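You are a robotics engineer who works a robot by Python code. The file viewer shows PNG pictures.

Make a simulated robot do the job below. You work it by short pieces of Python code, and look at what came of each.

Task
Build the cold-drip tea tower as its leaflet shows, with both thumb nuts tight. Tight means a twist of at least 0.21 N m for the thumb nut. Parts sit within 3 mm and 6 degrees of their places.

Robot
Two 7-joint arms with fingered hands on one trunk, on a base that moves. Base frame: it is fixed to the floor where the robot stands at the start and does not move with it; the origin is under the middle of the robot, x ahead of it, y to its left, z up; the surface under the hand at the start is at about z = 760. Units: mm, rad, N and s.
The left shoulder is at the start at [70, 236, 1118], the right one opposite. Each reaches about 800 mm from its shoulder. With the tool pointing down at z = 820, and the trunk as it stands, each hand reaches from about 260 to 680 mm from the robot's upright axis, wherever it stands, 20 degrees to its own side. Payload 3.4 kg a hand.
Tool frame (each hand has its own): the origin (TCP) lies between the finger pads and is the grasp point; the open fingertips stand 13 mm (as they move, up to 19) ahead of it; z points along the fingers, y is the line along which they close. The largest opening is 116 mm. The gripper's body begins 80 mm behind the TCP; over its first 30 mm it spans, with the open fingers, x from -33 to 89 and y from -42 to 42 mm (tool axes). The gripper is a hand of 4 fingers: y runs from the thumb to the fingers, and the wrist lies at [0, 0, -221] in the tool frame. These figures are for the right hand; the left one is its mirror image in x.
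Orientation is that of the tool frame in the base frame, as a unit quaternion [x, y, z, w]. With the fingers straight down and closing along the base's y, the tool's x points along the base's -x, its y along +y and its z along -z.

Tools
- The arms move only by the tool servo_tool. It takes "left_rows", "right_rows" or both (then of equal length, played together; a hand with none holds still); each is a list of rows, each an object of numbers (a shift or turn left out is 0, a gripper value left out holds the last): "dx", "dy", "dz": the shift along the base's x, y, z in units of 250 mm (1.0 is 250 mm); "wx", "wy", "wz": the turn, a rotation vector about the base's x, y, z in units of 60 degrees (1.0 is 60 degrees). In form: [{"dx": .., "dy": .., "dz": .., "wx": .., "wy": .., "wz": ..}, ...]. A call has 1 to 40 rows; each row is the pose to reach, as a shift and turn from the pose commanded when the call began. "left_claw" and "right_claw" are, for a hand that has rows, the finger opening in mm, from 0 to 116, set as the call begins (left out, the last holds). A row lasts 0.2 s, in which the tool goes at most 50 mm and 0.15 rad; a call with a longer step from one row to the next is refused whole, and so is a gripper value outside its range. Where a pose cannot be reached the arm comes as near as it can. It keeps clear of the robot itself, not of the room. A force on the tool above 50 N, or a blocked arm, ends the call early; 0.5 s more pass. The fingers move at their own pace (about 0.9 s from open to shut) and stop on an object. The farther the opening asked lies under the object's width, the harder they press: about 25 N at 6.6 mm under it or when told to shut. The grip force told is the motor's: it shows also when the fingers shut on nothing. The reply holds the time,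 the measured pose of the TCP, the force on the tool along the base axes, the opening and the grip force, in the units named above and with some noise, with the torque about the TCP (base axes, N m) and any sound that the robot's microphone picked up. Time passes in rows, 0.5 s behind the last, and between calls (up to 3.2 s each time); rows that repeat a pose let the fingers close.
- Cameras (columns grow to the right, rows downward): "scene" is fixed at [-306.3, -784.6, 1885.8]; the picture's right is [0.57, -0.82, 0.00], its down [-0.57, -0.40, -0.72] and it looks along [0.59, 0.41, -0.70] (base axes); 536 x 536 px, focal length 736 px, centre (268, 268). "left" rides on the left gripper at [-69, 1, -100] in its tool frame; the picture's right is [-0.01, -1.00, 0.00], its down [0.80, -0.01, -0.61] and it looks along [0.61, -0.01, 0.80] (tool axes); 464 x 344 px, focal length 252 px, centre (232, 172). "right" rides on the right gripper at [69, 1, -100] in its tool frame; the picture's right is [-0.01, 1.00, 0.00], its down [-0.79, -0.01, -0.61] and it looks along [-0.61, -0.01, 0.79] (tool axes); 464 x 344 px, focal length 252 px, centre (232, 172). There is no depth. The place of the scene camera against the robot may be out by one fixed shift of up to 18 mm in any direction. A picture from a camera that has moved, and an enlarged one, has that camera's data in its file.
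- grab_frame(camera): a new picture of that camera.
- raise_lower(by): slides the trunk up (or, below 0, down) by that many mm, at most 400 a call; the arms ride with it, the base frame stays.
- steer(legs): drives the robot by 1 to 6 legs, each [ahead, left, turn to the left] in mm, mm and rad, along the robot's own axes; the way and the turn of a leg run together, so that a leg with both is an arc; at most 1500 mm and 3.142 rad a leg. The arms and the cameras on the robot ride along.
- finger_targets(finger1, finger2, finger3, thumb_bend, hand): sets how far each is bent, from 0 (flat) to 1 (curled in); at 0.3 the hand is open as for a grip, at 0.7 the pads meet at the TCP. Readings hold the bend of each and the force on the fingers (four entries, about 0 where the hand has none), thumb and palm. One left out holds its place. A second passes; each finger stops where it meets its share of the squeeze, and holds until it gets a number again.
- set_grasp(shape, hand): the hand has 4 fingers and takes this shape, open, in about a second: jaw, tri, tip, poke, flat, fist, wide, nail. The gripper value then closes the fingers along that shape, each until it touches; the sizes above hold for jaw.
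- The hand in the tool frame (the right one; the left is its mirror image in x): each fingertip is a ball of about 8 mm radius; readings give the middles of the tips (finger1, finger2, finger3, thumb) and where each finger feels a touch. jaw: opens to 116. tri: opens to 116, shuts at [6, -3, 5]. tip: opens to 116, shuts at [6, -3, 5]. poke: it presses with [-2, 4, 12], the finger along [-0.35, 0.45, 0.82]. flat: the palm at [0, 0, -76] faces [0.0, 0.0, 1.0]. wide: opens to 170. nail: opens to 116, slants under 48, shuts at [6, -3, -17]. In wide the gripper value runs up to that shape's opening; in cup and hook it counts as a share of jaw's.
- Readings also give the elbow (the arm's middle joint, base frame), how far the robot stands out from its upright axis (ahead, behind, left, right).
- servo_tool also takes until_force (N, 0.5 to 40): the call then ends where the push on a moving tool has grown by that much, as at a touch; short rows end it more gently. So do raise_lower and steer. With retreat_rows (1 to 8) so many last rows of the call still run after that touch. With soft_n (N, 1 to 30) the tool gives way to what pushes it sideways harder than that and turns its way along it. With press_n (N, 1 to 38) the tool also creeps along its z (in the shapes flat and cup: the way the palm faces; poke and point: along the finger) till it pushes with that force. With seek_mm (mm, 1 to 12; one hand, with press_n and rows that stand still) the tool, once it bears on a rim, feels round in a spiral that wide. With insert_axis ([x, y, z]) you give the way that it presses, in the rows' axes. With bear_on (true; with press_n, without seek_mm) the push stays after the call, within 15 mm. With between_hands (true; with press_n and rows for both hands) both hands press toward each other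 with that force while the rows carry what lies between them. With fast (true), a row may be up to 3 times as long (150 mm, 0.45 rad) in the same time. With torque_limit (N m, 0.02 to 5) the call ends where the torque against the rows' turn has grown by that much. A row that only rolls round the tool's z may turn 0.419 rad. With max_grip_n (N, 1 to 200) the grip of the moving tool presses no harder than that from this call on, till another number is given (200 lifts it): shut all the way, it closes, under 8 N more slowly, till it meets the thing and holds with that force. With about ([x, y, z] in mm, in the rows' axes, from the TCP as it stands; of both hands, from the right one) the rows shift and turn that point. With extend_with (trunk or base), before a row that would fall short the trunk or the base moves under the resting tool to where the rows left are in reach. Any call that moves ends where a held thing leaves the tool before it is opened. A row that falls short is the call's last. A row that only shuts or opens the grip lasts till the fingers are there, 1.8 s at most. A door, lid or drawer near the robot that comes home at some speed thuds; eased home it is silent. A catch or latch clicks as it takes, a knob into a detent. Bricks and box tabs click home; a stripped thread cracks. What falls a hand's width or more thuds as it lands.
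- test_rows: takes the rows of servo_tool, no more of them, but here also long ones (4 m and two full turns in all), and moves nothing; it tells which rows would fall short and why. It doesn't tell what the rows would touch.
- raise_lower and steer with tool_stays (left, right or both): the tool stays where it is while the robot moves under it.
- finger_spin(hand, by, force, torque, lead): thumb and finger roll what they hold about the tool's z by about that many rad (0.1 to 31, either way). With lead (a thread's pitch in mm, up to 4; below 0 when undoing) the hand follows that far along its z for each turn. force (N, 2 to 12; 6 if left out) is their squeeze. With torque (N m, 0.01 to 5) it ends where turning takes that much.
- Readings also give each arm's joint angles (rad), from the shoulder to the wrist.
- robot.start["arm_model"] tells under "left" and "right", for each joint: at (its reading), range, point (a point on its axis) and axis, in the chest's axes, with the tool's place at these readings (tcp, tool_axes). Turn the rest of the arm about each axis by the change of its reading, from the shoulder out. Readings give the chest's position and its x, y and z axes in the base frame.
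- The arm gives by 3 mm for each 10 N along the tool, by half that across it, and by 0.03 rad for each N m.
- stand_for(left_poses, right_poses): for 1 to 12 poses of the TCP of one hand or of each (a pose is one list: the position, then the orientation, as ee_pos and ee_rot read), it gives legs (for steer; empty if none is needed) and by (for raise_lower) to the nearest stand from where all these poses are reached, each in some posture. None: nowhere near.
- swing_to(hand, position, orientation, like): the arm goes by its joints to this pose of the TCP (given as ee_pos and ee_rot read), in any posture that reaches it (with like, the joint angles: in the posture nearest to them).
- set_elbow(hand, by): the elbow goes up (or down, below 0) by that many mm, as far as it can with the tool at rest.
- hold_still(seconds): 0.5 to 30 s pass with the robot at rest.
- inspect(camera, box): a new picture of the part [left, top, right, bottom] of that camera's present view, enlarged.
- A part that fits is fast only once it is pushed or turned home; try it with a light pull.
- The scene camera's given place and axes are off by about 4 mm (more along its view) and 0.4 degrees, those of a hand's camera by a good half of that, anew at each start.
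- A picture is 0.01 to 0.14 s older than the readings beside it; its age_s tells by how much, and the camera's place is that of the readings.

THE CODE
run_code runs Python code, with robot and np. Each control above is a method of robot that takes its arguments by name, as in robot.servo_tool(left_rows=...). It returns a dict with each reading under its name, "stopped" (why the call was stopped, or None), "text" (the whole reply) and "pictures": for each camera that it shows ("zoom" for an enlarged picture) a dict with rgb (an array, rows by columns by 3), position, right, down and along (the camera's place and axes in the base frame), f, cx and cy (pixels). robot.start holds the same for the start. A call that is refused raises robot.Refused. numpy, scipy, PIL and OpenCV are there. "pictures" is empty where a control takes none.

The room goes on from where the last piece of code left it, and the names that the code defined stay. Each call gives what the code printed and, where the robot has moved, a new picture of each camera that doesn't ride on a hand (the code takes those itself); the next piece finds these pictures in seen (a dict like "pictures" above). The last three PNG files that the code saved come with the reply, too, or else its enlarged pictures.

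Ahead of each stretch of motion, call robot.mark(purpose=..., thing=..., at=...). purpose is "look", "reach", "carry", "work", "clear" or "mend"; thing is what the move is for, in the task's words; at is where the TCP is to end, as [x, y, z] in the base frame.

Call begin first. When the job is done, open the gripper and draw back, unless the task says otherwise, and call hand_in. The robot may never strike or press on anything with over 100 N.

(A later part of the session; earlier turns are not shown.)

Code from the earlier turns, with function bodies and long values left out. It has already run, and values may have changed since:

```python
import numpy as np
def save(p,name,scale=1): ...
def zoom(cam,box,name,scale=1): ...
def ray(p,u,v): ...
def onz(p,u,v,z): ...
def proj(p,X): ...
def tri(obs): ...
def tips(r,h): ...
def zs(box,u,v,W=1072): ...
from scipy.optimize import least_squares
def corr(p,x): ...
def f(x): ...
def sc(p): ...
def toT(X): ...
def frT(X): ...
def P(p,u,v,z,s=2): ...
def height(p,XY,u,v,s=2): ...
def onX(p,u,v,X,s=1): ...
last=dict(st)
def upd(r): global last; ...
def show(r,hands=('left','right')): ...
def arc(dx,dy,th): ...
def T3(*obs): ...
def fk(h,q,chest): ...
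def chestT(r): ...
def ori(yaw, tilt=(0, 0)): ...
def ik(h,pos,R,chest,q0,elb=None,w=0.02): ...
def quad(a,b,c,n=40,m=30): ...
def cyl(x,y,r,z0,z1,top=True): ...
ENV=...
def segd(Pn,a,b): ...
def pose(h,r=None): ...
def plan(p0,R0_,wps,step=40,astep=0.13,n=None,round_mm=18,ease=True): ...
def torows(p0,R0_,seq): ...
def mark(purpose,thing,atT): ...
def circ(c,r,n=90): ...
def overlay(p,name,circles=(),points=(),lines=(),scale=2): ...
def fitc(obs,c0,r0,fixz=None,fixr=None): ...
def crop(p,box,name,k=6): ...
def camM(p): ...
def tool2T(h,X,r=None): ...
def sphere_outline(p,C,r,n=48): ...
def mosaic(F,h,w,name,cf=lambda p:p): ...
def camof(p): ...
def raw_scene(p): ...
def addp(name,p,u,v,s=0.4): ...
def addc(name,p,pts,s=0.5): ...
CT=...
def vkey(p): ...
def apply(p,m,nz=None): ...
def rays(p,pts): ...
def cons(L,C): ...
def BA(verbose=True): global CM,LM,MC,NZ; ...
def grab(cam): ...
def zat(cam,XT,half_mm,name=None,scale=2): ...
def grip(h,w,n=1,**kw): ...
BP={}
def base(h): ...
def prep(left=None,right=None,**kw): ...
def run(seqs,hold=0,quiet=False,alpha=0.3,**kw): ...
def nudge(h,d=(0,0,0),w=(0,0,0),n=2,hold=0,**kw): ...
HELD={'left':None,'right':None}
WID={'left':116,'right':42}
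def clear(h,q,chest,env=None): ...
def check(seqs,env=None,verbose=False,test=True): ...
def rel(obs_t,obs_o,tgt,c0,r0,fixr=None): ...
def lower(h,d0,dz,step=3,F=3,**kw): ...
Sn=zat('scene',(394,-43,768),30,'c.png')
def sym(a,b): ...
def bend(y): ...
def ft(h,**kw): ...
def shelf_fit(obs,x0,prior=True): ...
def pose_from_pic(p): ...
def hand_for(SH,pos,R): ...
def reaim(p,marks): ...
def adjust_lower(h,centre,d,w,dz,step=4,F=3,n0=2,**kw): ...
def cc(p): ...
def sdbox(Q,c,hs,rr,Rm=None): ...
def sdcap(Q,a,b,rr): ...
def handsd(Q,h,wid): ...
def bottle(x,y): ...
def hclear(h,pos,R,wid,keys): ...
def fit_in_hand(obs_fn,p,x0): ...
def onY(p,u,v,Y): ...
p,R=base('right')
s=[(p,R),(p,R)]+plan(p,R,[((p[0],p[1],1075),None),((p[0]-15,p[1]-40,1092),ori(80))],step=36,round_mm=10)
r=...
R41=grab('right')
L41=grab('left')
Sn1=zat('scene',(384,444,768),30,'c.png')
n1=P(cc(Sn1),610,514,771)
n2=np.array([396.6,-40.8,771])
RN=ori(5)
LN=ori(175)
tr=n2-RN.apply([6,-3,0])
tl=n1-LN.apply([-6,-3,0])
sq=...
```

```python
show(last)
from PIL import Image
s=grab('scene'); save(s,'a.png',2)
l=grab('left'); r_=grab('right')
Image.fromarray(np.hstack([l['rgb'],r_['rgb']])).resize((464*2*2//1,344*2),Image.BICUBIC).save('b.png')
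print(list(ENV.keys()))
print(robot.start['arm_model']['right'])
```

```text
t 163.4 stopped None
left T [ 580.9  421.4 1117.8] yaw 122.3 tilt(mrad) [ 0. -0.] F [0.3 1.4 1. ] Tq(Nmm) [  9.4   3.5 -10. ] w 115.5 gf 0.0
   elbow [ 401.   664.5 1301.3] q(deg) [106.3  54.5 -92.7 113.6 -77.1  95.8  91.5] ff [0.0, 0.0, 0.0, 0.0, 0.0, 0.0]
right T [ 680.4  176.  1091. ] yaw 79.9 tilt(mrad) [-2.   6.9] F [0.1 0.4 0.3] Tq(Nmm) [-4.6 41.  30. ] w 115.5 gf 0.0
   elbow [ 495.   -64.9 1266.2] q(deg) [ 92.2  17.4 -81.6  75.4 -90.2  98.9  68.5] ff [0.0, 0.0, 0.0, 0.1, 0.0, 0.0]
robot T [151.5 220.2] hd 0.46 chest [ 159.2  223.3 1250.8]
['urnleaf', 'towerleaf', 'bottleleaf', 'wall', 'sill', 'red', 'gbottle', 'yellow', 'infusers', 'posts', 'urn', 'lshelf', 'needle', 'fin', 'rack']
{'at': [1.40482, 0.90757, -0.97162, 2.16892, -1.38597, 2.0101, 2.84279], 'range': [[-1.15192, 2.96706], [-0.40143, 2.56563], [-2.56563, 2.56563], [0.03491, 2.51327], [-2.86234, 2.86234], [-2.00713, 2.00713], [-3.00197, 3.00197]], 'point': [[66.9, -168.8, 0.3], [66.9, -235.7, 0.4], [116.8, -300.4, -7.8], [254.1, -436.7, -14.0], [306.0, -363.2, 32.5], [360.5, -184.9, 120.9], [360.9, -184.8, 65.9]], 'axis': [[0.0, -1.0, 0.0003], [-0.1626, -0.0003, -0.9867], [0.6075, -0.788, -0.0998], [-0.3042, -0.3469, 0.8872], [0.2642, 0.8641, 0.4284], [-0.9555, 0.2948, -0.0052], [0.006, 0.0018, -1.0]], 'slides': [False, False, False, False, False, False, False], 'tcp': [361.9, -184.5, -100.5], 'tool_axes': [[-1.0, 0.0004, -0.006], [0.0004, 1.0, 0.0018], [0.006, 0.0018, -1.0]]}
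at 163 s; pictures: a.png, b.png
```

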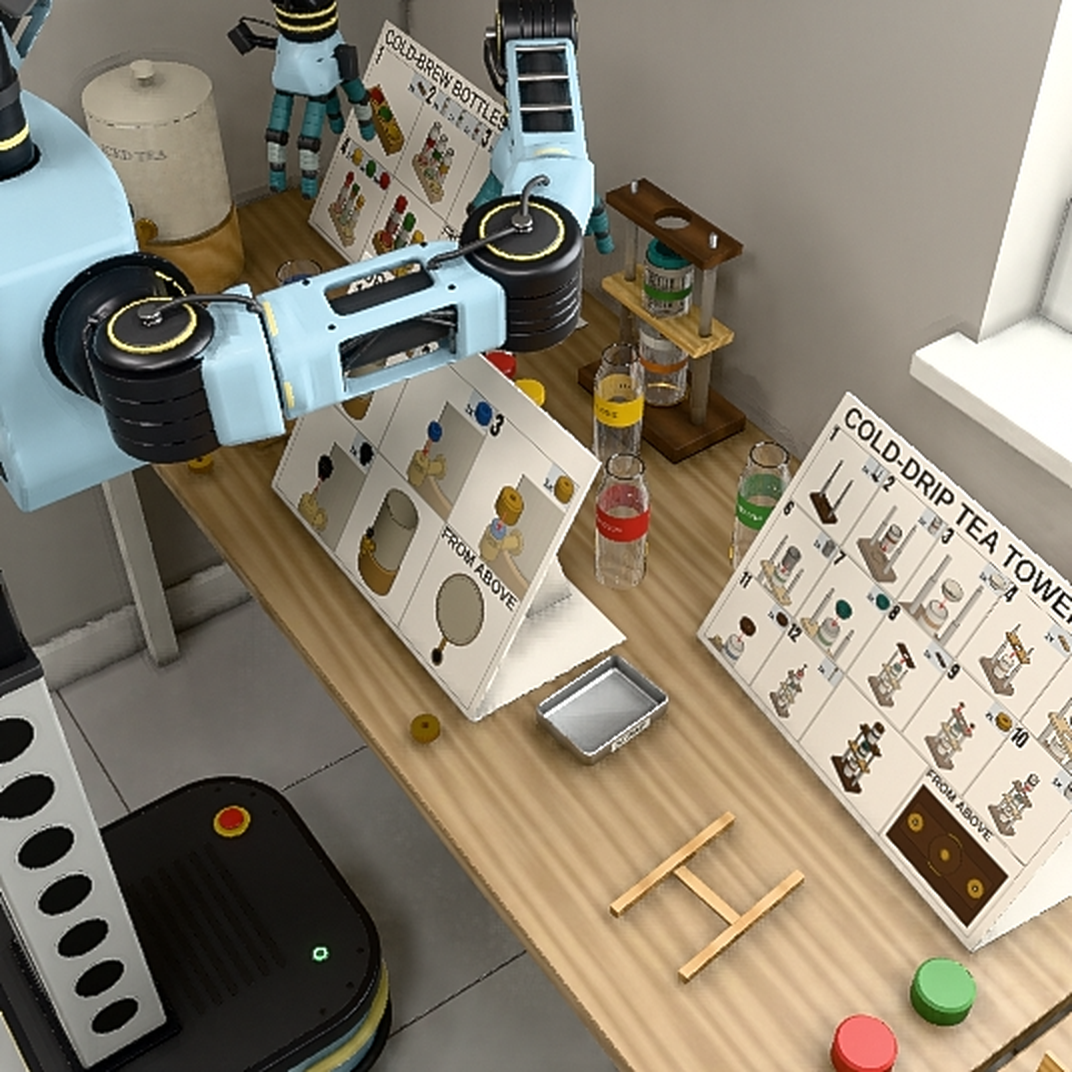

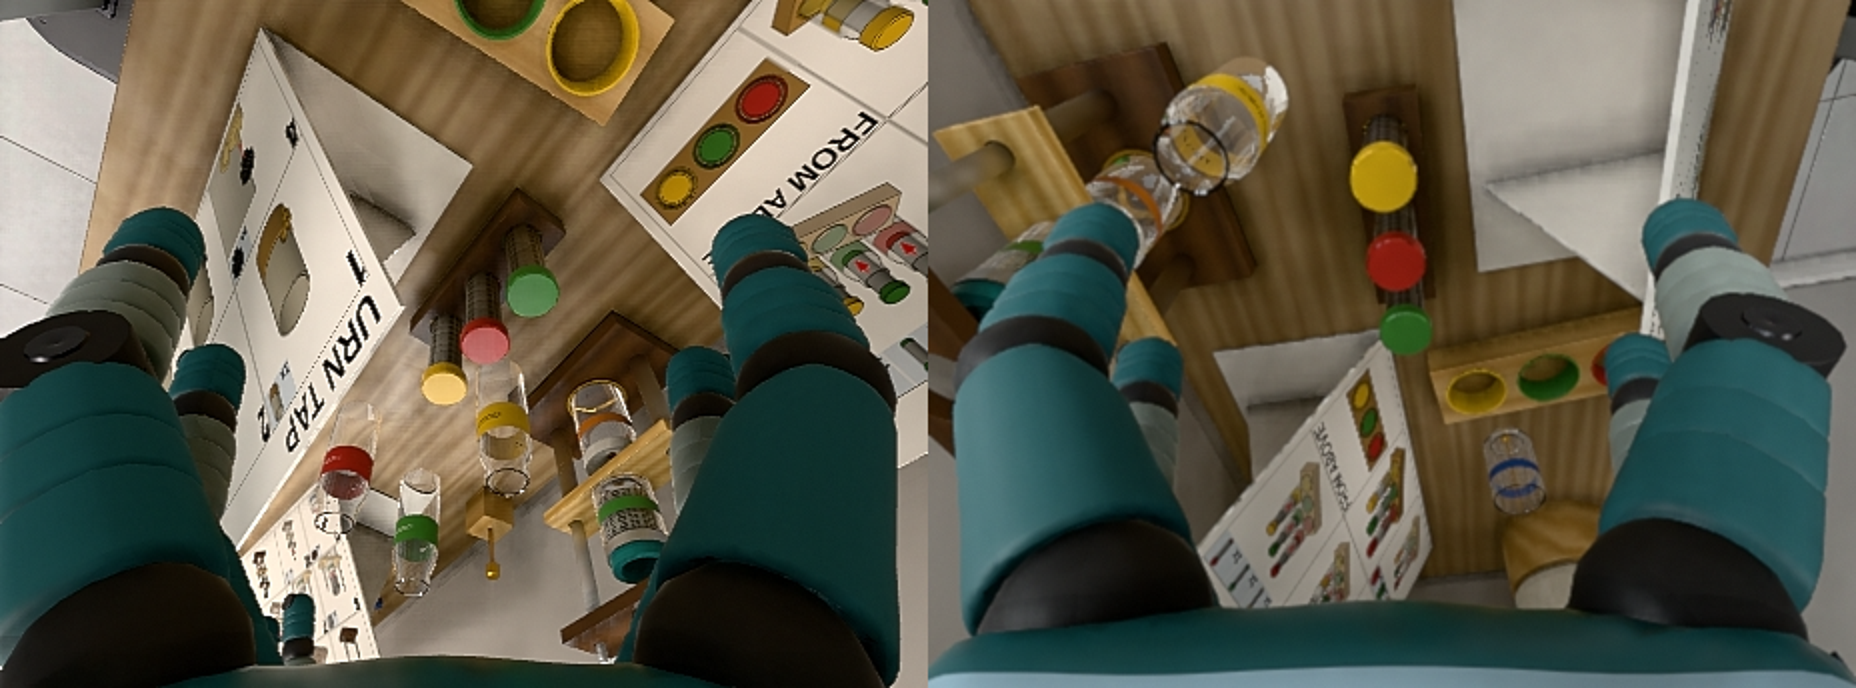

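```python
BP.clear()
RN=ori(5); LN=ori(175)
tr=np.array([402.3,-37.3]); tl=np.array([394,441.9])
WID['left']=WID['right']=116; HELD['left']=HELD['right']=[]
sq=prep(right=[((590,0,1095),ori(55)),((480,-130,1040),ori(25)),((430,-110,900),ori(8)),((tr[0],tr[1],818),RN)],
        left=[((505,480,1060),ori(145)),((455,480,920),ori(168)),((tl[0],tl[1],818),LN)],step=42,round_mm=25)
check(sq,verbose=True)
p=zat('scene',(396.7,-40.8,766),30,'a.png'); p1=zat('scene',(388.3,445.4,766),30,'b.png')
```

```text
0 [ 573.7  427.  1112.3] [106.  56. -93. 116. -78.  95.  94.] [ 397.  673. 1299.] [(95, 'f191', 'urnleaf'), (116, 'f-191', 'urnleaf'), (119, 'f19-1', 'urnleaf')] 0.0
1 [ 559.3  438.1 1101.3] [106.  60. -94. 120. -79.  95.  98.] [ 382.  684. 1293.] [(95, 'f191', 'urnleaf'), (119, 'f19-1', 'urnleaf'), (120, 'f-191', 'urnleaf')] 0.0
2 [ 544.8  449.3 1090.3] [105.  65. -95. 124. -80.  94. 102.] [ 367.  695. 1287.] [(97, 'f191', 'urnleaf'), (120, 'kn191', 'urnleaf'), (123, 'f19-1', 'urnleaf')] 0.0
3 [ 530.5  460.2 1079.1] [104.  69. -96. 128. -81.  93. 106.] [ 350.  705. 1281.] [(101, 'f191', 'urnleaf'), (121, 'kn191', 'urnleaf'), (132, 'f19-1', 'urnleaf')] 0.0
4 [ 516.8  470.  1066.7] [104.  73. -97. 131. -83.  92. 110.] [ 333.  713. 1274.] [(105, 'f191', 'urnleaf'), (122, 'kn191', 'urnleaf'), (138, 'f-191', 'urnleaf')] 0.0
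5 [ 504.9  476.7 1050.8] [102.  76. -98. 134. -86.  90. 114.] [ 320.  719. 1268.] [(105, 'f191', 'urnleaf'), (120, 'kn191', 'urnleaf'), (139, 'f-191', 'urnleaf')] 0.0
6 [ 495.2  479.4 1030.8] [ 100.   78. -100.  137.  -89.   88.  118.] [ 311.  722. 1261.] [(101, 'f191', 'urnleaf'), (117, 'kn191', 'urnleaf'), (135, 'f-191', 'urnleaf')] 0.0
7 [ 486.7  479.9 1008.5] [  98.   79. -103.  138.  -93.   85.  122.] [ 306.  724. 1256.] [(94, 'f191', 'urnleaf'), (110, 'kn191', 'urnleaf'), (128, 'f-191', 'urnleaf')] 0.0
8 [478.5 480.  985.7] [  95.   80. -105.  140.  -98.   83.  127.] [ 302.  725. 1250.] [(87, 'f191', 'urnleaf'), (103, 'kn191', 'urnleaf'), (120, 'f-191', 'urnleaf')] 0.0
9 [470.2 479.9 962.8] [  92.   80. -108.  140. -102.   80.  132.] [ 300.  725. 1245.] [(79, 'f191', 'urnleaf'), (97, 'kn191', 'urnleaf'), (112, 'f-191', 'urnleaf')] 0.0
10 [461.7 479.1 940.2] [  89.   80. -110.  140. -107.   77.  137.] [ 300.  725. 1240.] [(72, 'f191', 'urnleaf'), (90, 'kn191', 'urnleaf'), (104, 'f-191', 'urnleaf')] 0.0
11 [452.1 476.4 918.4] [  86.   80. -113.  140. -112.   74.  142.] [ 302.  724. 1235.] [(66, 'f191', 'urnleaf'), (84, 'kn191', 'urnleaf'), (97, 'f-191', 'urnleaf')] 0.0
12 [441.3 471.1 897.7] [  83.   78. -115.  140. -117.   71.  147.] [ 308.  722. 1229.] [(61, 'f191', 'urnleaf'), (79, 'kn191', 'urnleaf'), (84, 'f19-1', 'rack')] 0.0
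13 [429.6 464.1 877.7] [  79.   76. -117.  140. -122.   69.  152.] [ 316.  719. 1222.] [(56, 'f191', 'urnleaf'), (64, 'f19-1', 'rack'), (66, 'f-19-1', 'rack')] 0.0
14 [417.8 456.7 857.8] [  76.   73. -119.  139. -127.   67.  157.] [ 325.  715. 1213.] [(44, 'f19-1', 'rack'), (52, 'f191', 'urnleaf'), (53, 'f-19-1', 'rack')] 0.0
15 [405.9 449.3 837.9] [  72.   70. -121.  138. -132.   66.  163.] [ 334.  709. 1202.] [(25, 'f19-1', 'rack'), (48, 'f-19-1', 'rack'), (49, 'f191', 'urnleaf')] 0.0
16 [397.6 444.1 824. ] [  69.   68. -121.  137. -136.   65.  166.] [ 340.  704. 1194.] [(18, 'f19-1', 'rack'), (47, 'f191', 'urnleaf'), (50, 'f-19-1', 'rack')] 0.0
17 [394.  441.9 818. ] [  68.   67. -122.  136. -137.   64.  168.] [ 343.  702. 1190.] [(17, 'f19-1', 'rack'), (46, 'f191', 'urnleaf'), (49, 'kn19-1', 'rack')] 0.0
left 18 rows; min clear [((17, 'f19-1', 'rack'), 17, np.float64(0.0)), ((18, 'f19-1', 'rack'), 16, np.float64(0.0)), ((25, 'f19-1', 'rack'), 15, np.float64(0.0))] max err 0.0 end q [  68.   67. -122.  136. -137.   64.  168.] elbow [ 343.  702. 1190.]
0 [ 671.6  158.8 1091.4] [ 92.  22. -81.  80. -90.  99.  72.] [ 494.  -85. 1262.] [(56, 'f191', 'urnleaf'), (58, 'f-191', 'urnleaf'), (97, 'kn191', 'urnleaf')] 0.0
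1 [ 653.8  124.3 1092.2] [ 91.  30. -81.  90. -89. 100.  78.] [ 481. -122. 1260.] [(55, 'f191', 'urnleaf'), (56, 'f-191', 'urnleaf'), (95, 'kn191', 'urnleaf')] 0.0
2 [ 636.1   89.8 1093. ] [ 91.  38. -80.  97. -88. 100.  83.] [ 463. -156. 1258.] [(57, 'f-191', 'urnleaf'), (60, 'f191', 'urnleaf'), (96, 'kn-191', 'urnleaf')] 0.0
3 [ 618.4   55.3 1093.7] [ 91.  46. -79. 104. -87. 101.  86.] [ 441. -186. 1257.] [(60, 'f-191', 'urnleaf'), (68, 'f191', 'urnleaf'), (93, 'f19-1', 'urnleaf')] 0.0
4 [ 600.3   21.2 1093.8] [ 90.  53. -78. 110. -86. 101.  89.] [ 415. -214. 1256.] [(66, 'f-191', 'urnleaf'), (77, 'f19-1', 'urnleaf'), (77, 'f191', 'urnleaf')] 0.0
5 [ 579.9  -10.5 1088.9] [ 89.  62. -78. 116. -85. 100.  92.] [ 385. -238. 1254.] [(60, 'f19-1', 'urnleaf'), (71, 'f-191', 'urnleaf'), (72, 'f-19-1', 'urnleaf')] 0.0
6 [ 556.7  -39.3 1078.3] [ 88.  70. -78. 122. -85.  99.  96.] [ 350. -259. 1252.] [(50, 'f-19-1', 'urnleaf'), (55, 'f19-1', 'urnleaf'), (75, 'f-191', 'urnleaf')] 0.0
7 [ 532.9  -67.5 1066.4] [ 87.  79. -79. 127. -86.  97.  99.] [ 312. -274. 1251.] [(52, 'f-19-1', 'urnleaf'), (78, 'f19-1', 'urnleaf'), (79, 'kn-19-1', 'urnleaf')] 0.0
8 [ 509.1  -95.4 1054.3] [ 86.  88. -80. 131. -86.  94. 101.] [ 270. -284. 1252.] [(81, 'f-19-1', 'urnleaf'), (92, 'f-191', 'urnleaf'), (94, 'kn-19-1', 'urnleaf')] 0.0
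9 [ 487.  -118.4 1038.6] [ 84.  95. -82. 134. -88.  91. 102.] [ 233. -287. 1253.] [(96, 'f-191', 'urnleaf'), (110, 'kn-191', 'urnleaf'), (114, 'f-19-1', 'urnleaf')] 0.0
10 [ 470.3 -124.8 1010.8] [ 81. 100. -86. 137. -92.  86. 106.] [ 213. -286. 1255.] [(92, 'f-191', 'urnleaf'), (107, 'kn-191', 'urnleaf'), (123, 'f191', 'urnleaf')] 0.0
11 [ 457.  -120.8  975.5] [ 77. 101. -90. 139. -98.  80. 112.] [ 207. -286. 1255.] [(81, 'f-191', 'urnleaf'), (97, 'kn-191', 'urnleaf'), (112, 'f-191', 'fin')] 0.0
12 [ 444.1 -115.4  939.4] [  73.  100.  -96.  140. -105.   74.  119.] [ 209. -286. 1253.] [(70, 'f-191', 'urnleaf'), (86, 'kn-191', 'urnleaf'), (101, 'f-191', 'fin')] 0.0
13 [ 431.8 -106.1  904.8] [  70.   98. -100.  139. -112.   68.  127.] [ 219. -287. 1249.] [(58, 'f-191', 'urnleaf'), (75, 'kn-191', 'urnleaf'), (87, 'f-191', 'fin')] 0.0
14 [421.4 -86.7 874.5] [  66.   93. -104.  139. -120.   65.  136.] [ 240. -286. 1238.] [(51, 'f-191', 'urnleaf'), (68, 'kn-191', 'urnleaf'), (70, 'f-191', 'fin')] 0.0
15 [411.8 -62.2 846.1] [  62.   86. -107.  138. -128.   63.  146.] [ 267. -283. 1221.] [(44, 'f-191', 'urnleaf'), (54, 'f-191', 'fin'), (61, 'kn-191', 'urnleaf')] 0.0
16 [405.2 -44.8 826.4] [  60.   81. -109.  136. -133.   62.  152.] [ 287. -277. 1206.] [(40, 'f-191', 'urnleaf'), (46, 'f-191', 'fin'), (53, 'f-19-1', 'urnleaf')] 0.0
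17 [402.3 -37.3 818. ] [  58.   78. -110.  135. -135.   62.  155.] [ 295. -274. 1199.] [(37, 'f-191', 'urnleaf'), (44, 'f-191', 'fin'), (47, 'f-19-1', 'urnleaf')] 0.0
right 18 rows; min clear [((37, 'f-191', 'urnleaf'), 17, np.float64(0.0)), ((40, 'f-191', 'urnleaf'), 16, np.float64(0.0)), ((44, 'f-191', 'urnleaf'), 15, np.float64(0.0))] max err 0.0 end q [  58.   78. -110.  135. -135.   62.  155.] elbow [ 295. -274. 1199.]
test: ['every row is in reach']
at 163 s; pictures: scene, a.png, b.png
```

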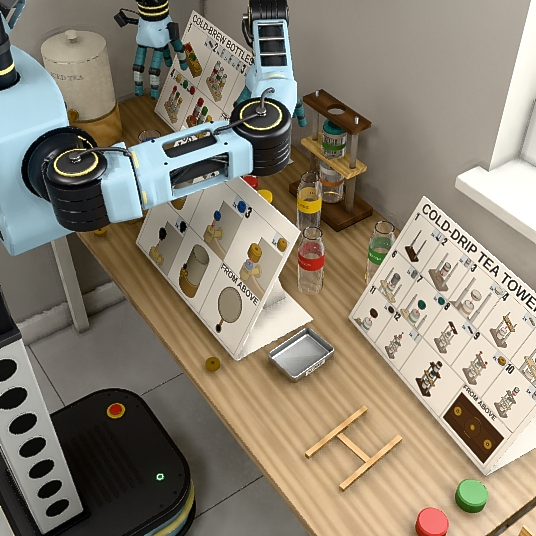

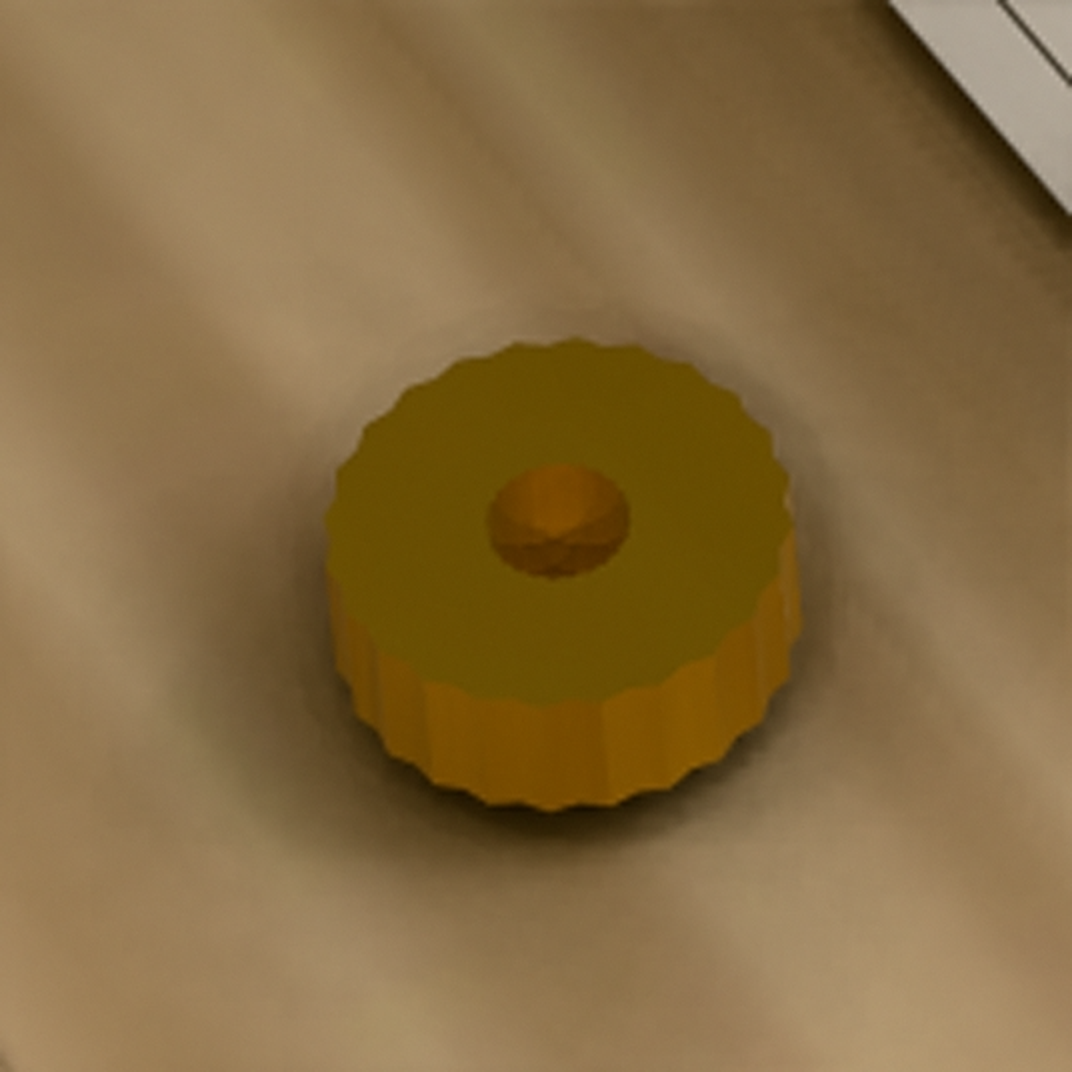

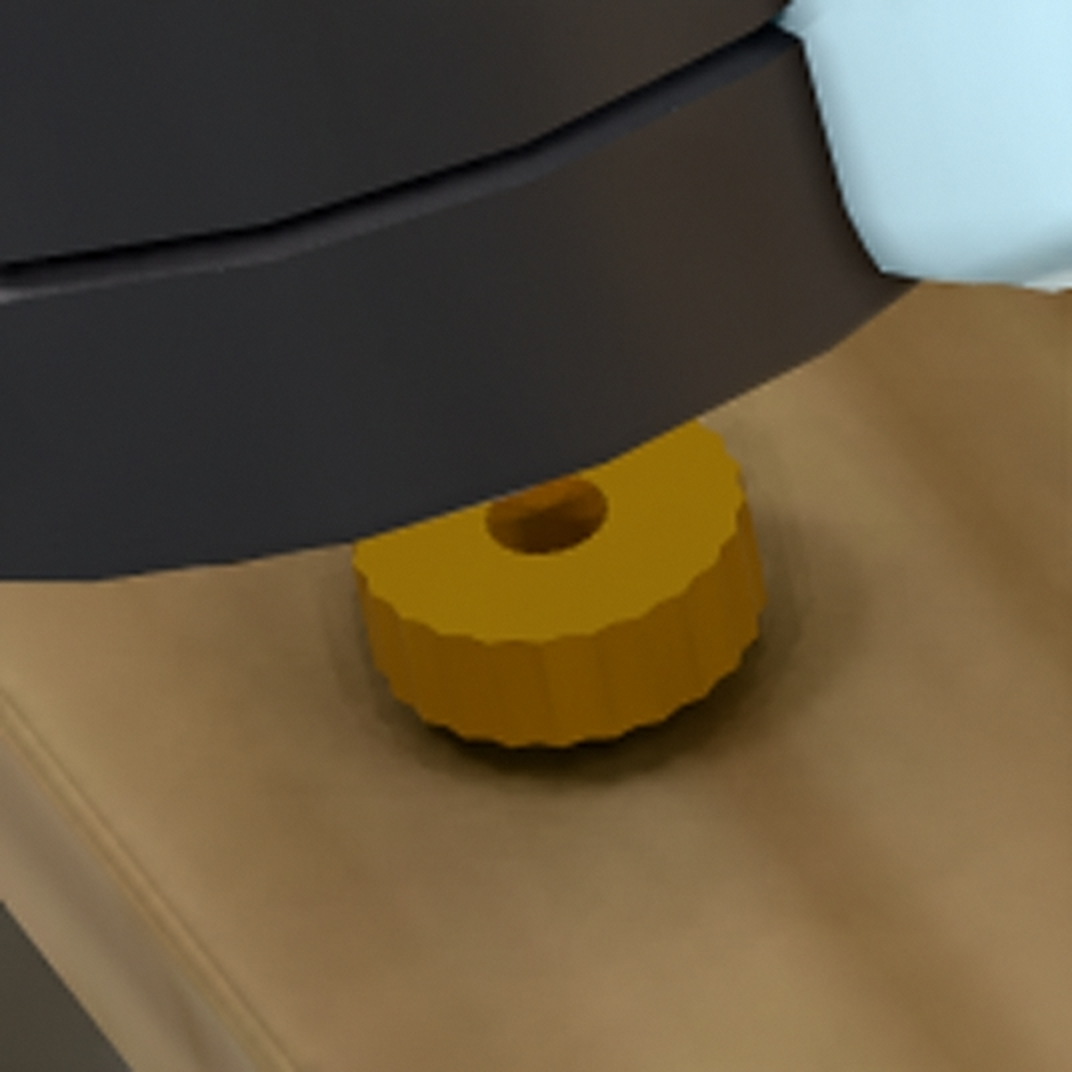

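```python
RN=ori(15); LN=ori(5)
n2=np.array([396.7,-40.8,0]); n1=np.array([388.3,445.4,0])
tr=(n2-RN.apply([8,-2,0]))[:2]; tl=(n1-LN.apply([-8,-2,0]))[:2]; print(tr,tl)
sq=prep(right=[((590,0,1095),ori(55)),((480,-130,1040),ori(30)),((430,-110,900),ori(18)),((tr[0],tr[1],812),RN)],
        left=[((505,485,1060),ori(80)),((455,490,920),ori(30)),((tl[0],tl[1],812),LN)],step=42,round_mm=25)
check(sq)
mark('reach','thumb nuts',(tr[0],tr[1],774))
r=run(sq,left_claw=42,right_claw=42)
print(r['left_fingertips'],r['right_fingertips'],r['left_bend'],r['right_bend'])
l=grab('left'); r_=grab('right')
Image.fromarray(np.hstack([l['rgb'],r_['rgb']])).resize((464*2*2//1,344*2),Image.BICUBIC).save('b.png')
```

```text
[403.9 -36.8] [380.2 446.7]
left 18 rows; min clear [((37, 'f-191', 'rack'), 16, np.float64(0.0)), ((39, 'f-191', 'rack'), 17, np.float64(0.0)), ((42, 'f-191', 'rack'), 15, np.float64(0.0))] max err 0.0 end q [  68.   68. -125.  137. -141.   63.   -0.] elbow [ 338.  705. 1190.]
right 18 rows; min clear [((34, 'f-19-1', 'urnleaf'), 17, np.float64(0.0)), ((41, 'f-19-1', 'urnleaf'), 16, np.float64(0.0)), ((49, 'f-19-1', 'urnleaf'), 6, np.float64(0.0))] max err 0.0 end q [  58.   77. -110.  134. -135.   62.  145.] elbow [ 298. -272. 1196.]
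test: ['every row is in reach']
t 168.6 stopped None
left T [379.5 445.5 809. ] yaw 5.0 tilt(mrad) [-4.8  3. ] F [-0.   0.4  0. ] Tq(Nmm) [ -2.4 -22.2 -30. ] w 43.4 gf 0.0
   elbow [ 337.7  701.3 1186.9] q(deg) [  67.    67.3 -123.6  136.2 -140.3   63.2   -0.9] ff [0.1, 0.0, 0.1, 0.0, 0.0, 0.0]
right T [405.3 -36.2 810.4] yaw 15.1 tilt(mrad) [-3.8 -1.2] F [ 0.6 -0.8 -1.2] Tq(Nmm) [44.5 -4.8 30. ] w 41.8 gf 0.0
   elbow [ 299.3 -270.7 1193.9] q(deg) [  56.    76.1 -107.8  133.2 -135.    62.2  145.4] ff [0.1, 0.1, 0.0, 0.0, 0.0, 0.1]
robot T [151.5 220.2] hd 0.46 chest [ 157.4  222.6 1251.8]
  >> left joints allow a turn about the tool's z of: [3.142, -3.142]
  >> right joints allow a turn about the tool's z of: [0.524, -5.585]
[[-19.5, 29.3, 4.9], [18.4, 28.5, 3.8], [18.3, -28.9, 5.0], [-18.1, -28.9, 3.8]] [[18.3, 29.4, 3.9], [-18.5, 29.0, 5.9], [-18.8, -29.3, 5.5], [18.3, -29.3, 4.9]] [0.55, 0.55, 0.55, 0.55] [0.55, 0.55, 0.56, 0.56]
at 169 s; pictures: scene, b.png
```

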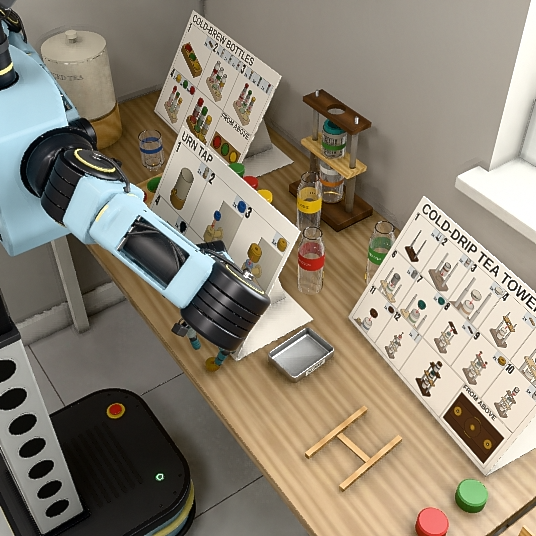

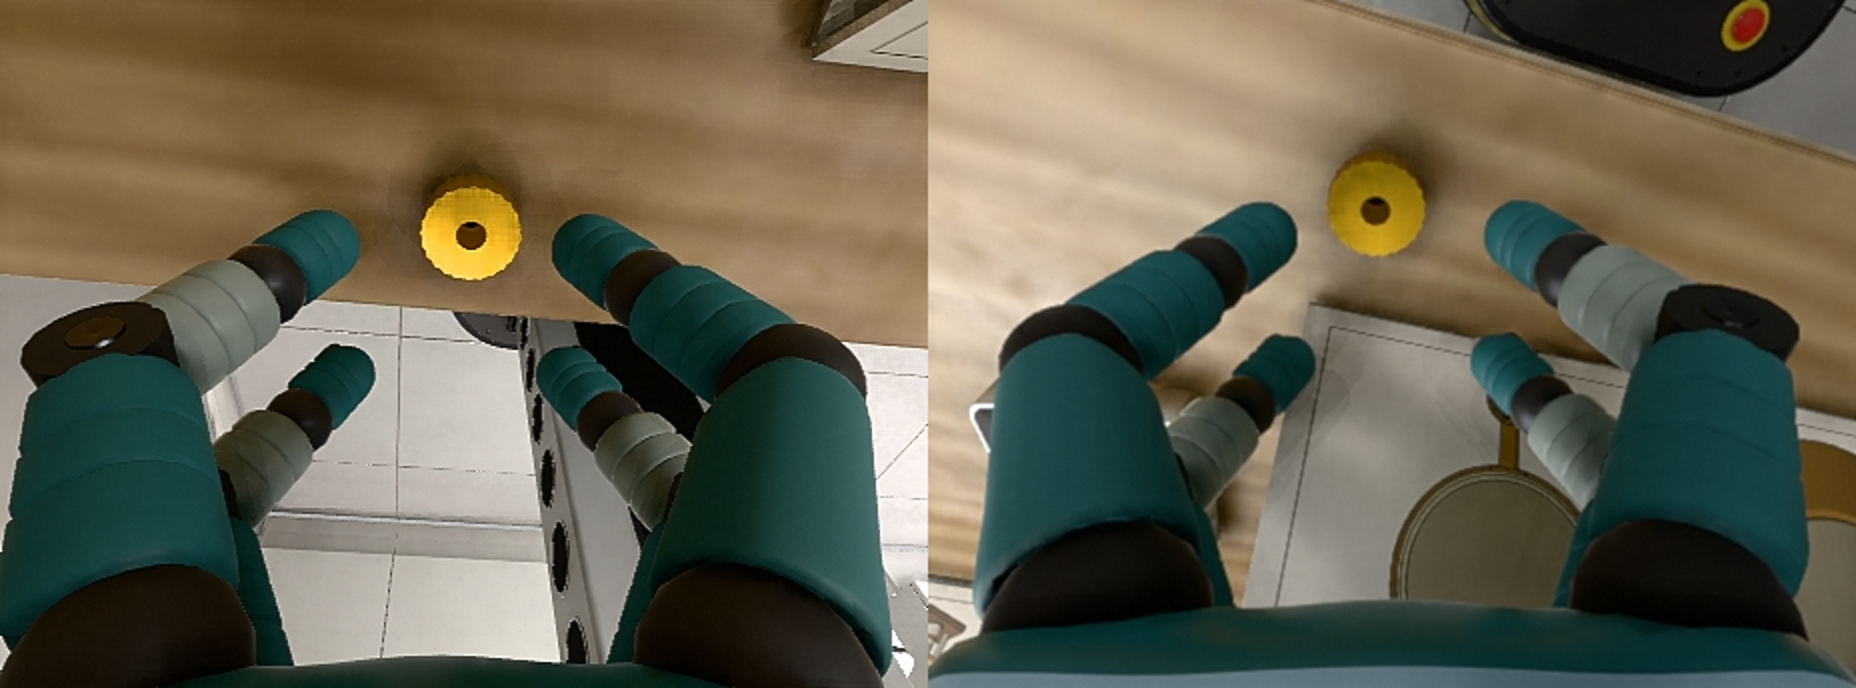

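```python
import cv2
pl=zat('left',(388.3,445.4,770),26,'a.png'); pr=zat('right',(396.7,-40.8,770),26,'b.png')
print(pl['rgb'].shape)
```

```text
(344, 464, 3)
at 169 s; pictures: a.png, b.png
```

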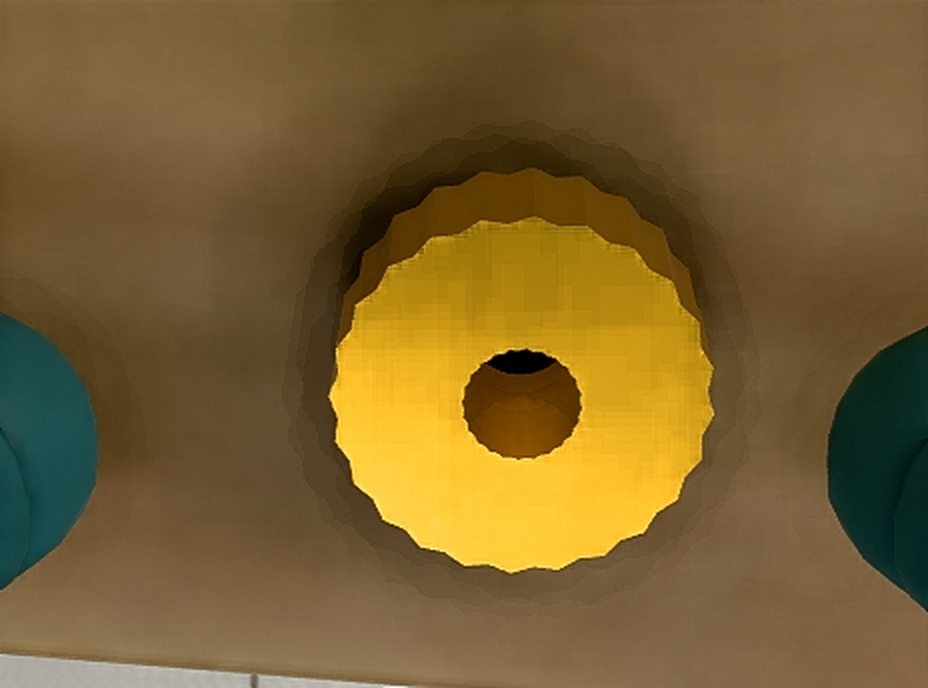

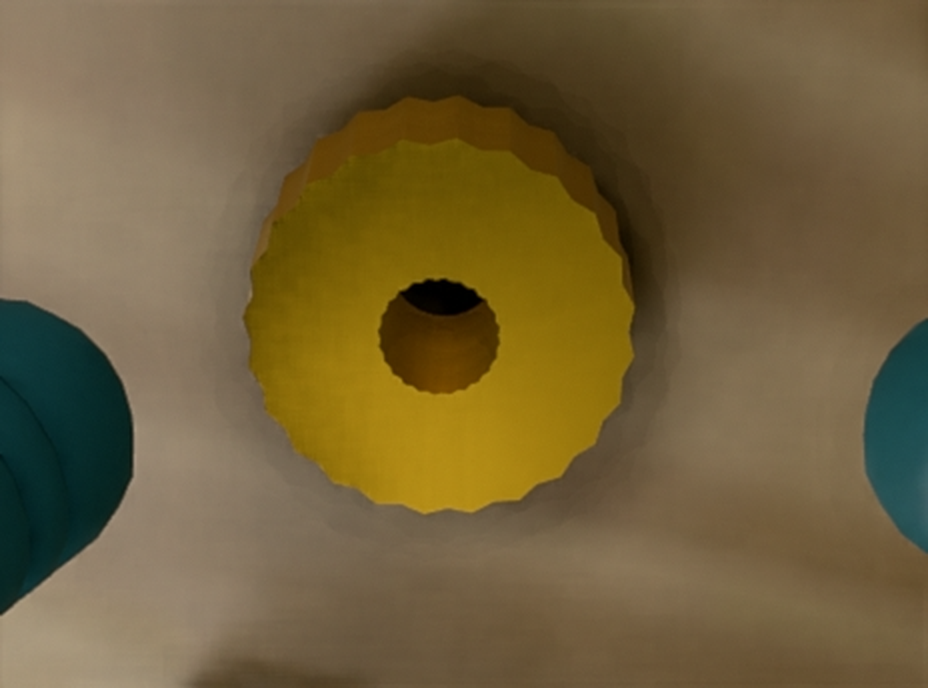

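```python
print(CT,MC)
NL=[(533,217),(588,226),(643,254),(680,287),(700,322),(711,369),(712,413),(700,459),(680,498),(646,533),(605,557),(557,570),(511,573),(463,565),(420,547),(383,519),(353,481),(336,441),(330,396),(336,348),(355,304),(387,266),(431,237),(481,220)]
NR=[(457,139),(513,151),(558,176),(598,216),(622,261),(634,308),(633,356),(620,403),(596,444),(563,477),(522,499),(474,512),(426,513),(377,503),(332,483),(294,451),(266,412),(249,367),(245,320),(251,269),(272,223),(307,184),(351,156),(402,141)]
xl=fitc([(cc(pl),NL)],(388,445,770.7),14,fixz=770.7); xr=fitc([(cc(pr),NR)],(396,-40,770.7),14,fixz=770.7)
print(pose('left')[1].inv().apply(xl[:3]-pose('left')[0]),pose('right')[1].inv().apply(xr[:3]-pose('right')[0]))
```

```text
{'right': (array([ 69.1,   1. , -99.6]), array([[-0. , -0.8, -0.6],
       [ 1. , -0. , -0. ],
       [ 0. , -0.6,  0.8]])), 'left': (array([ -69. ,    1.3, -100.2]), array([[-0. ,  0.8,  0.6],
       [-1. , -0. , -0. ],
       [-0. , -0.6,  0.8]]))} {'scene': array([ -6.2,  -2.4, -14.9,   3.9,  -2.3,   6.2]), 'left': array([ 2.4, -2.2,  3. ,  1.7, -0.1, -1.3]), 'right': array([-0.4,  1. , -1.7,  0.2,  1.2,  0.1])}
circle [384.59, 441.21, 770.7, 14.69] rms 0.08
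circle [396.16, -43.18, 770.7, 14.69] rms 0.07
[-4.9 -4.9 38.3] [10.5 -4.4 39.7]
at 169 s; pictures: none, as the robot has not moved
```

```python
def toolcam(p):
    """calibrated picture with the camera's place in the tool frame"""
    h=p['cam']; q=dict(p); q['position']=CT[h][0].copy(); q['right'],q['down'],q['along']=CT[h][1].T
    return apply(q,MC[h])
def Pt(q,u,v,z): return onz(q,u/2,v/2,z)
def nutfit(p,top,bot,zb=760.5):
    q=cc(p)
    def f(x): return [np.hypot(*(P(q,u,v,x[2])[:2]-x[:2]))-x[3] for u,v in top]+[np.hypot(*(P(q,u,v,zb)[:2]-x[:2]))-x[3] for u,v in bot]
    s=least_squares(f,[*P(q,*top[0],770)[:2],770,14]); print(np.round(s.x,2).tolist(),np.sqrt(np.mean(s.fun**2))); return s.x
BL=[(532,168),(481,172),(431,189),(392,215),(584,177),(630,203),(668,236)]
BR=[(457,96),(408,97),(360,113),(511,107),(554,131),(590,167),(318,140),(285,177)]
xl=nutfit(pl,NL,BL); xr=nutfit(pr,NR,BR)
ps=zat('scene',(396.7,-40.8,775),40,'a.png')
# fingertip balls in tool frame, as seen by the camera
for h,p,edges in (('left',pl,[(97,437),(828,460)]),('right',pr,[(133,440),(864,440)])):
    q=toolcam(p); print(h,[np.round(Pt(q,u,v,5),1).tolist() for u,v in edges], last[h+'_fingertips'])
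```

```text
[384.6, 441.23, 770.72, 14.69] 0.08906242654345001
[396.14, -43.17, 770.74, 14.69] 0.0647398977055649
left [[-19.1, 21.3, 5.0], [-18.1, -21.1, 5.0]] [[-19.5, 29.3, 4.9], [18.4, 28.5, 3.8], [18.3, -28.9, 5.0], [-18.1, -28.9, 3.8]]
right [[18.9, -21.4, 5.0], [18.6, 21.2, 5.0]] [[18.3, 29.4, 3.9], [-18.5, 29.0, 5.9], [-18.8, -29.3, 5.5], [18.3, -29.3, 4.9]]
at 169 s; pictures: a.png
```

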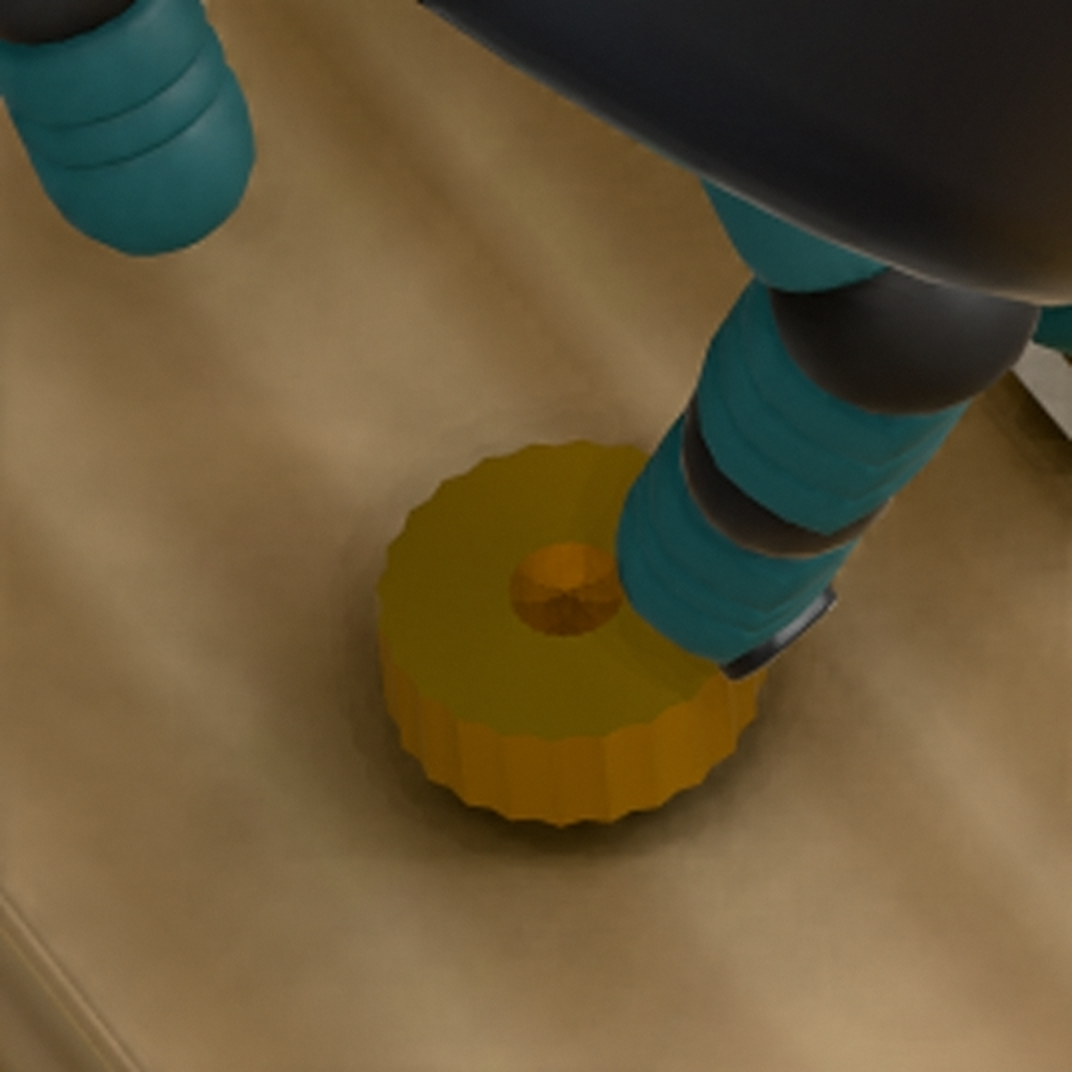

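```python
pL,RL=pose('left'); pR,RR=pose('right')
tl=xl[:2].copy(); tr=xr[:2].copy()
BP.clear()
sq=prep(left=[((tl[0],tl[1],795),LN),((tl[0],tl[1],779),LN)],right=[((tr[0],tr[1],795),RN),((tr[0],tr[1],779),RN)],step=12,round_mm=4)
print([p.round(1) for p,_ in sq['right']])
r=run(sq,left_claw=26,right_claw=26)
print(r['left_fingertips'],r['right_fingertips'])
pl=zat('left',(tl[0],tl[1],770),30,'a.png'); pr=zat('right',(tr[0],tr[1],770),30,'b.png')
```

```text
[array([402.9, -38. , 806.4]), array([398.3, -41.6, 798.3]), array([396.2, -43.1, 789. ]), array([396.1, -43.2, 782. ]), array([396.1, -43.2, 779. ])]
t 170.2 stopped None
left T [385.1 441.  779.3] yaw 4.9 tilt(mrad) [ 2.8 -3.5] F [0.2 0.2 0.1] Tq(Nmm) [-22.2   2.4  40. ] w 24.8 gf 0.0
   elbow [ 344.9  690.3 1175.2] q(deg) [  63.4   62.8 -123.2  129.9 -142.6   59.8    0.9] ff [0.1, 0.0, 0.1, 0.1, 0.0, 0.0]
right T [395.4 -43.2 781.5] yaw 14.8 tilt(mrad) [5.7 1.8] F [ 0.4  0.1 -0.1] Tq(Nmm) [11.8 25.7  0. ] w 25.7 gf 0.1
   elbow [ 298.  -268.3 1185. ] q(deg) [  52.    74.8 -109.4  129.1 -140.2   57.4  147.4] ff [0.1, 0.0, 0.0, 0.0, 0.0, 0.0]
robot T [151.5 220.2] hd 0.46 chest [ 157.3  222.5 1251.8]
  >> left joints allow a turn about the tool's z of: [3.142, -3.142]
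  >> right joints allow a turn about the tool's z of: [0.524, -5.76]
[[-19.3, 20.5, 4.1], [18.7, 21.2, 6.0], [19.0, -20.2, 5.4], [-17.8, -21.3, 5.3]] [[19.6, 21.6, 4.7], [-19.1, 21.2, 5.1], [-20.0, -20.6, 5.0], [18.7, -20.8, 5.4]]
at 170 s; pictures: scene, a.png, b.png
```

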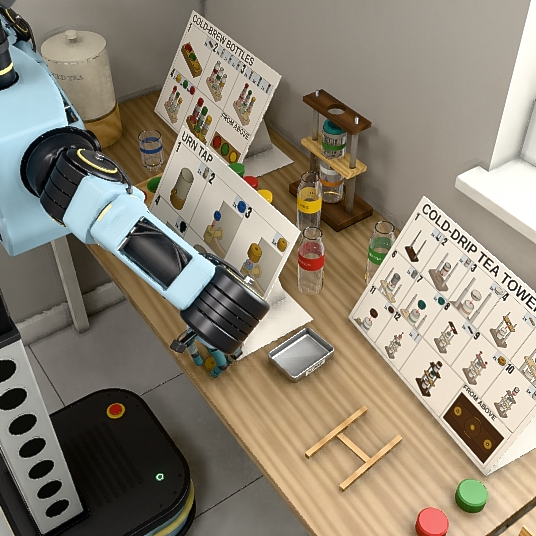

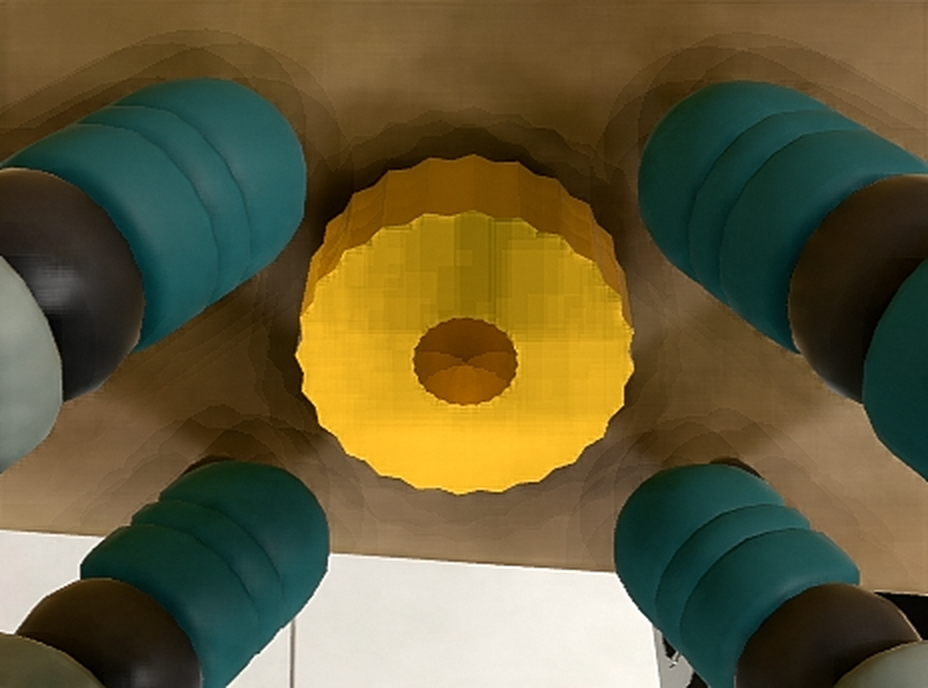

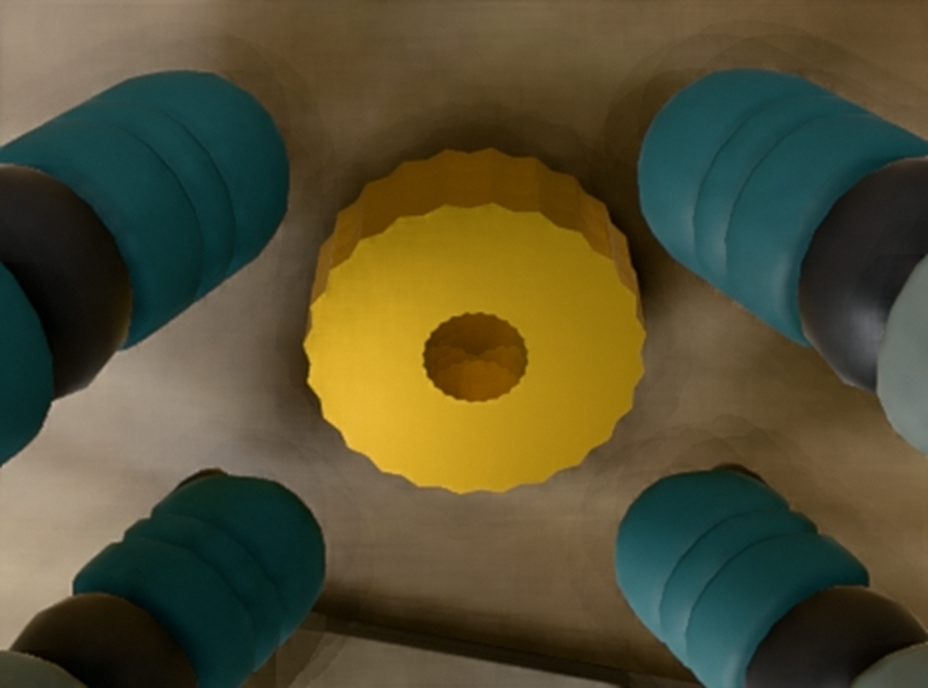

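```python
def nut_tool(p,top,r=14.69):
    q=toolcam(p)
    def f(x): return [np.hypot(*(Pt(q,u,v,x[2])[:2]-x[:2]))-r for u,v in top]
    s=least_squares(f,[0,0,8]); print(p['cam'],'nut top in tool',np.round(s.x,2).tolist(),'rms %.2f'%np.sqrt(np.mean(s.fun**2))); return s.x
NL=[(471,211),(520,217),(562,236),(598,262),(622,296),(633,334),(633,372),(620,407),(601,439),(572,465),(537,483),(499,492),(458,494),(418,490),(380,477),(346,457),(320,429),(302,395),(296,355),(303,315),(320,279),(347,248),(383,227),(426,213)]
NR=[(493,204),(541,212),(582,234),(616,265),(638,300),(647,339),(643,377),(629,412),(606,443),(576,468),(539,486),(499,492),(459,493),(418,487),(380,472),(347,450),(322,420),(307,385),(303,346),(311,306),(329,270),(360,239),(399,217),(445,206)]
al=nut_tool(pl,NL); ar=nut_tool(pr,NR)
for h,a in (('left',al),('right',ar)): print(h,pose(h)[1].apply(a),tool2T(h,a))
```

```text
left nut top in tool [0.0, 0.49, 8.01] rms 0.13
right nut top in tool [0.14, 0.41, 9.21] rms 0.11
left [-0.   0.5 -8. ] [385.1 441.5 771.3]
right [-0.2  0.4 -9.2] [395.3 -42.8 772.3]
at 170 s; pictures: none, as the robot has not moved
```

```python
def dz_rows(dz,n,hold): return [dict(dz=-dz*(i+1)/n/250) for i in range(n)]+[dict(dz=-dz/250)]*hold
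r=upd(robot.servo_tool(left_rows=dz_rows(3.5,2,1),right_rows=dz_rows(4.5,2,1),press_n=2)); BP.clear(); show(r)
print(r['left_fingertips'],r['right_fingertips'])
pl=zat('left',(tl[0],tl[1],770),30,'a.png'); pr=zat('right',(tr[0],tr[1],770),30,'b.png')
```

```text
t 171.2 stopped None
left T [385.5 441.6 775. ] yaw 4.9 tilt(mrad) [ 2.8 -3.5] F [ 0.8  0.4 -0.1] Tq(Nmm) [ 10.5 -28.1  10. ] w 24.7 gf 0.1
   elbow [ 349.3  687.7 1170.9] q(deg) [  62.8   62.1 -123.2  128.9 -142.9   59.2    1. ] ff [0.0, 0.0, 0.1, 0.1, 0.0, 0.0]
right T [395.5 -42.6 774.7] yaw 14.8 tilt(mrad) [ 6.3 -0.1] F [ 1.3  0.7 -0.8] Tq(Nmm) [ 10.5 -28.1 -10. ] w 25.7 gf 0.1
   elbow [ 303.3 -265.9 1177.6] q(deg) [  51.3   73.9 -109.5  127.8 -140.8   56.7  147.7] ff [0.0, 0.1, 0.1, 0.0, 0.1, 0.1]
robot T [151.5 220.2] hd 0.46 chest [ 157.4  222.5 1251.8]
  >> left joints allow a turn about the tool's z of: [3.142, -3.142]
  >> right joints allow a turn about the tool's z of: [0.524, -5.76]
[[-19.3, 20.5, 4.1], [18.7, 21.2, 6.0], [19.0, -20.2, 5.4], [-17.8, -21.3, 5.3]] [[19.6, 21.6, 4.7], [-19.1, 21.2, 5.1], [-20.0, -20.6, 5.0], [18.7, -20.8, 5.4]]
at 171 s; pictures: scene, a.png, b.png
```

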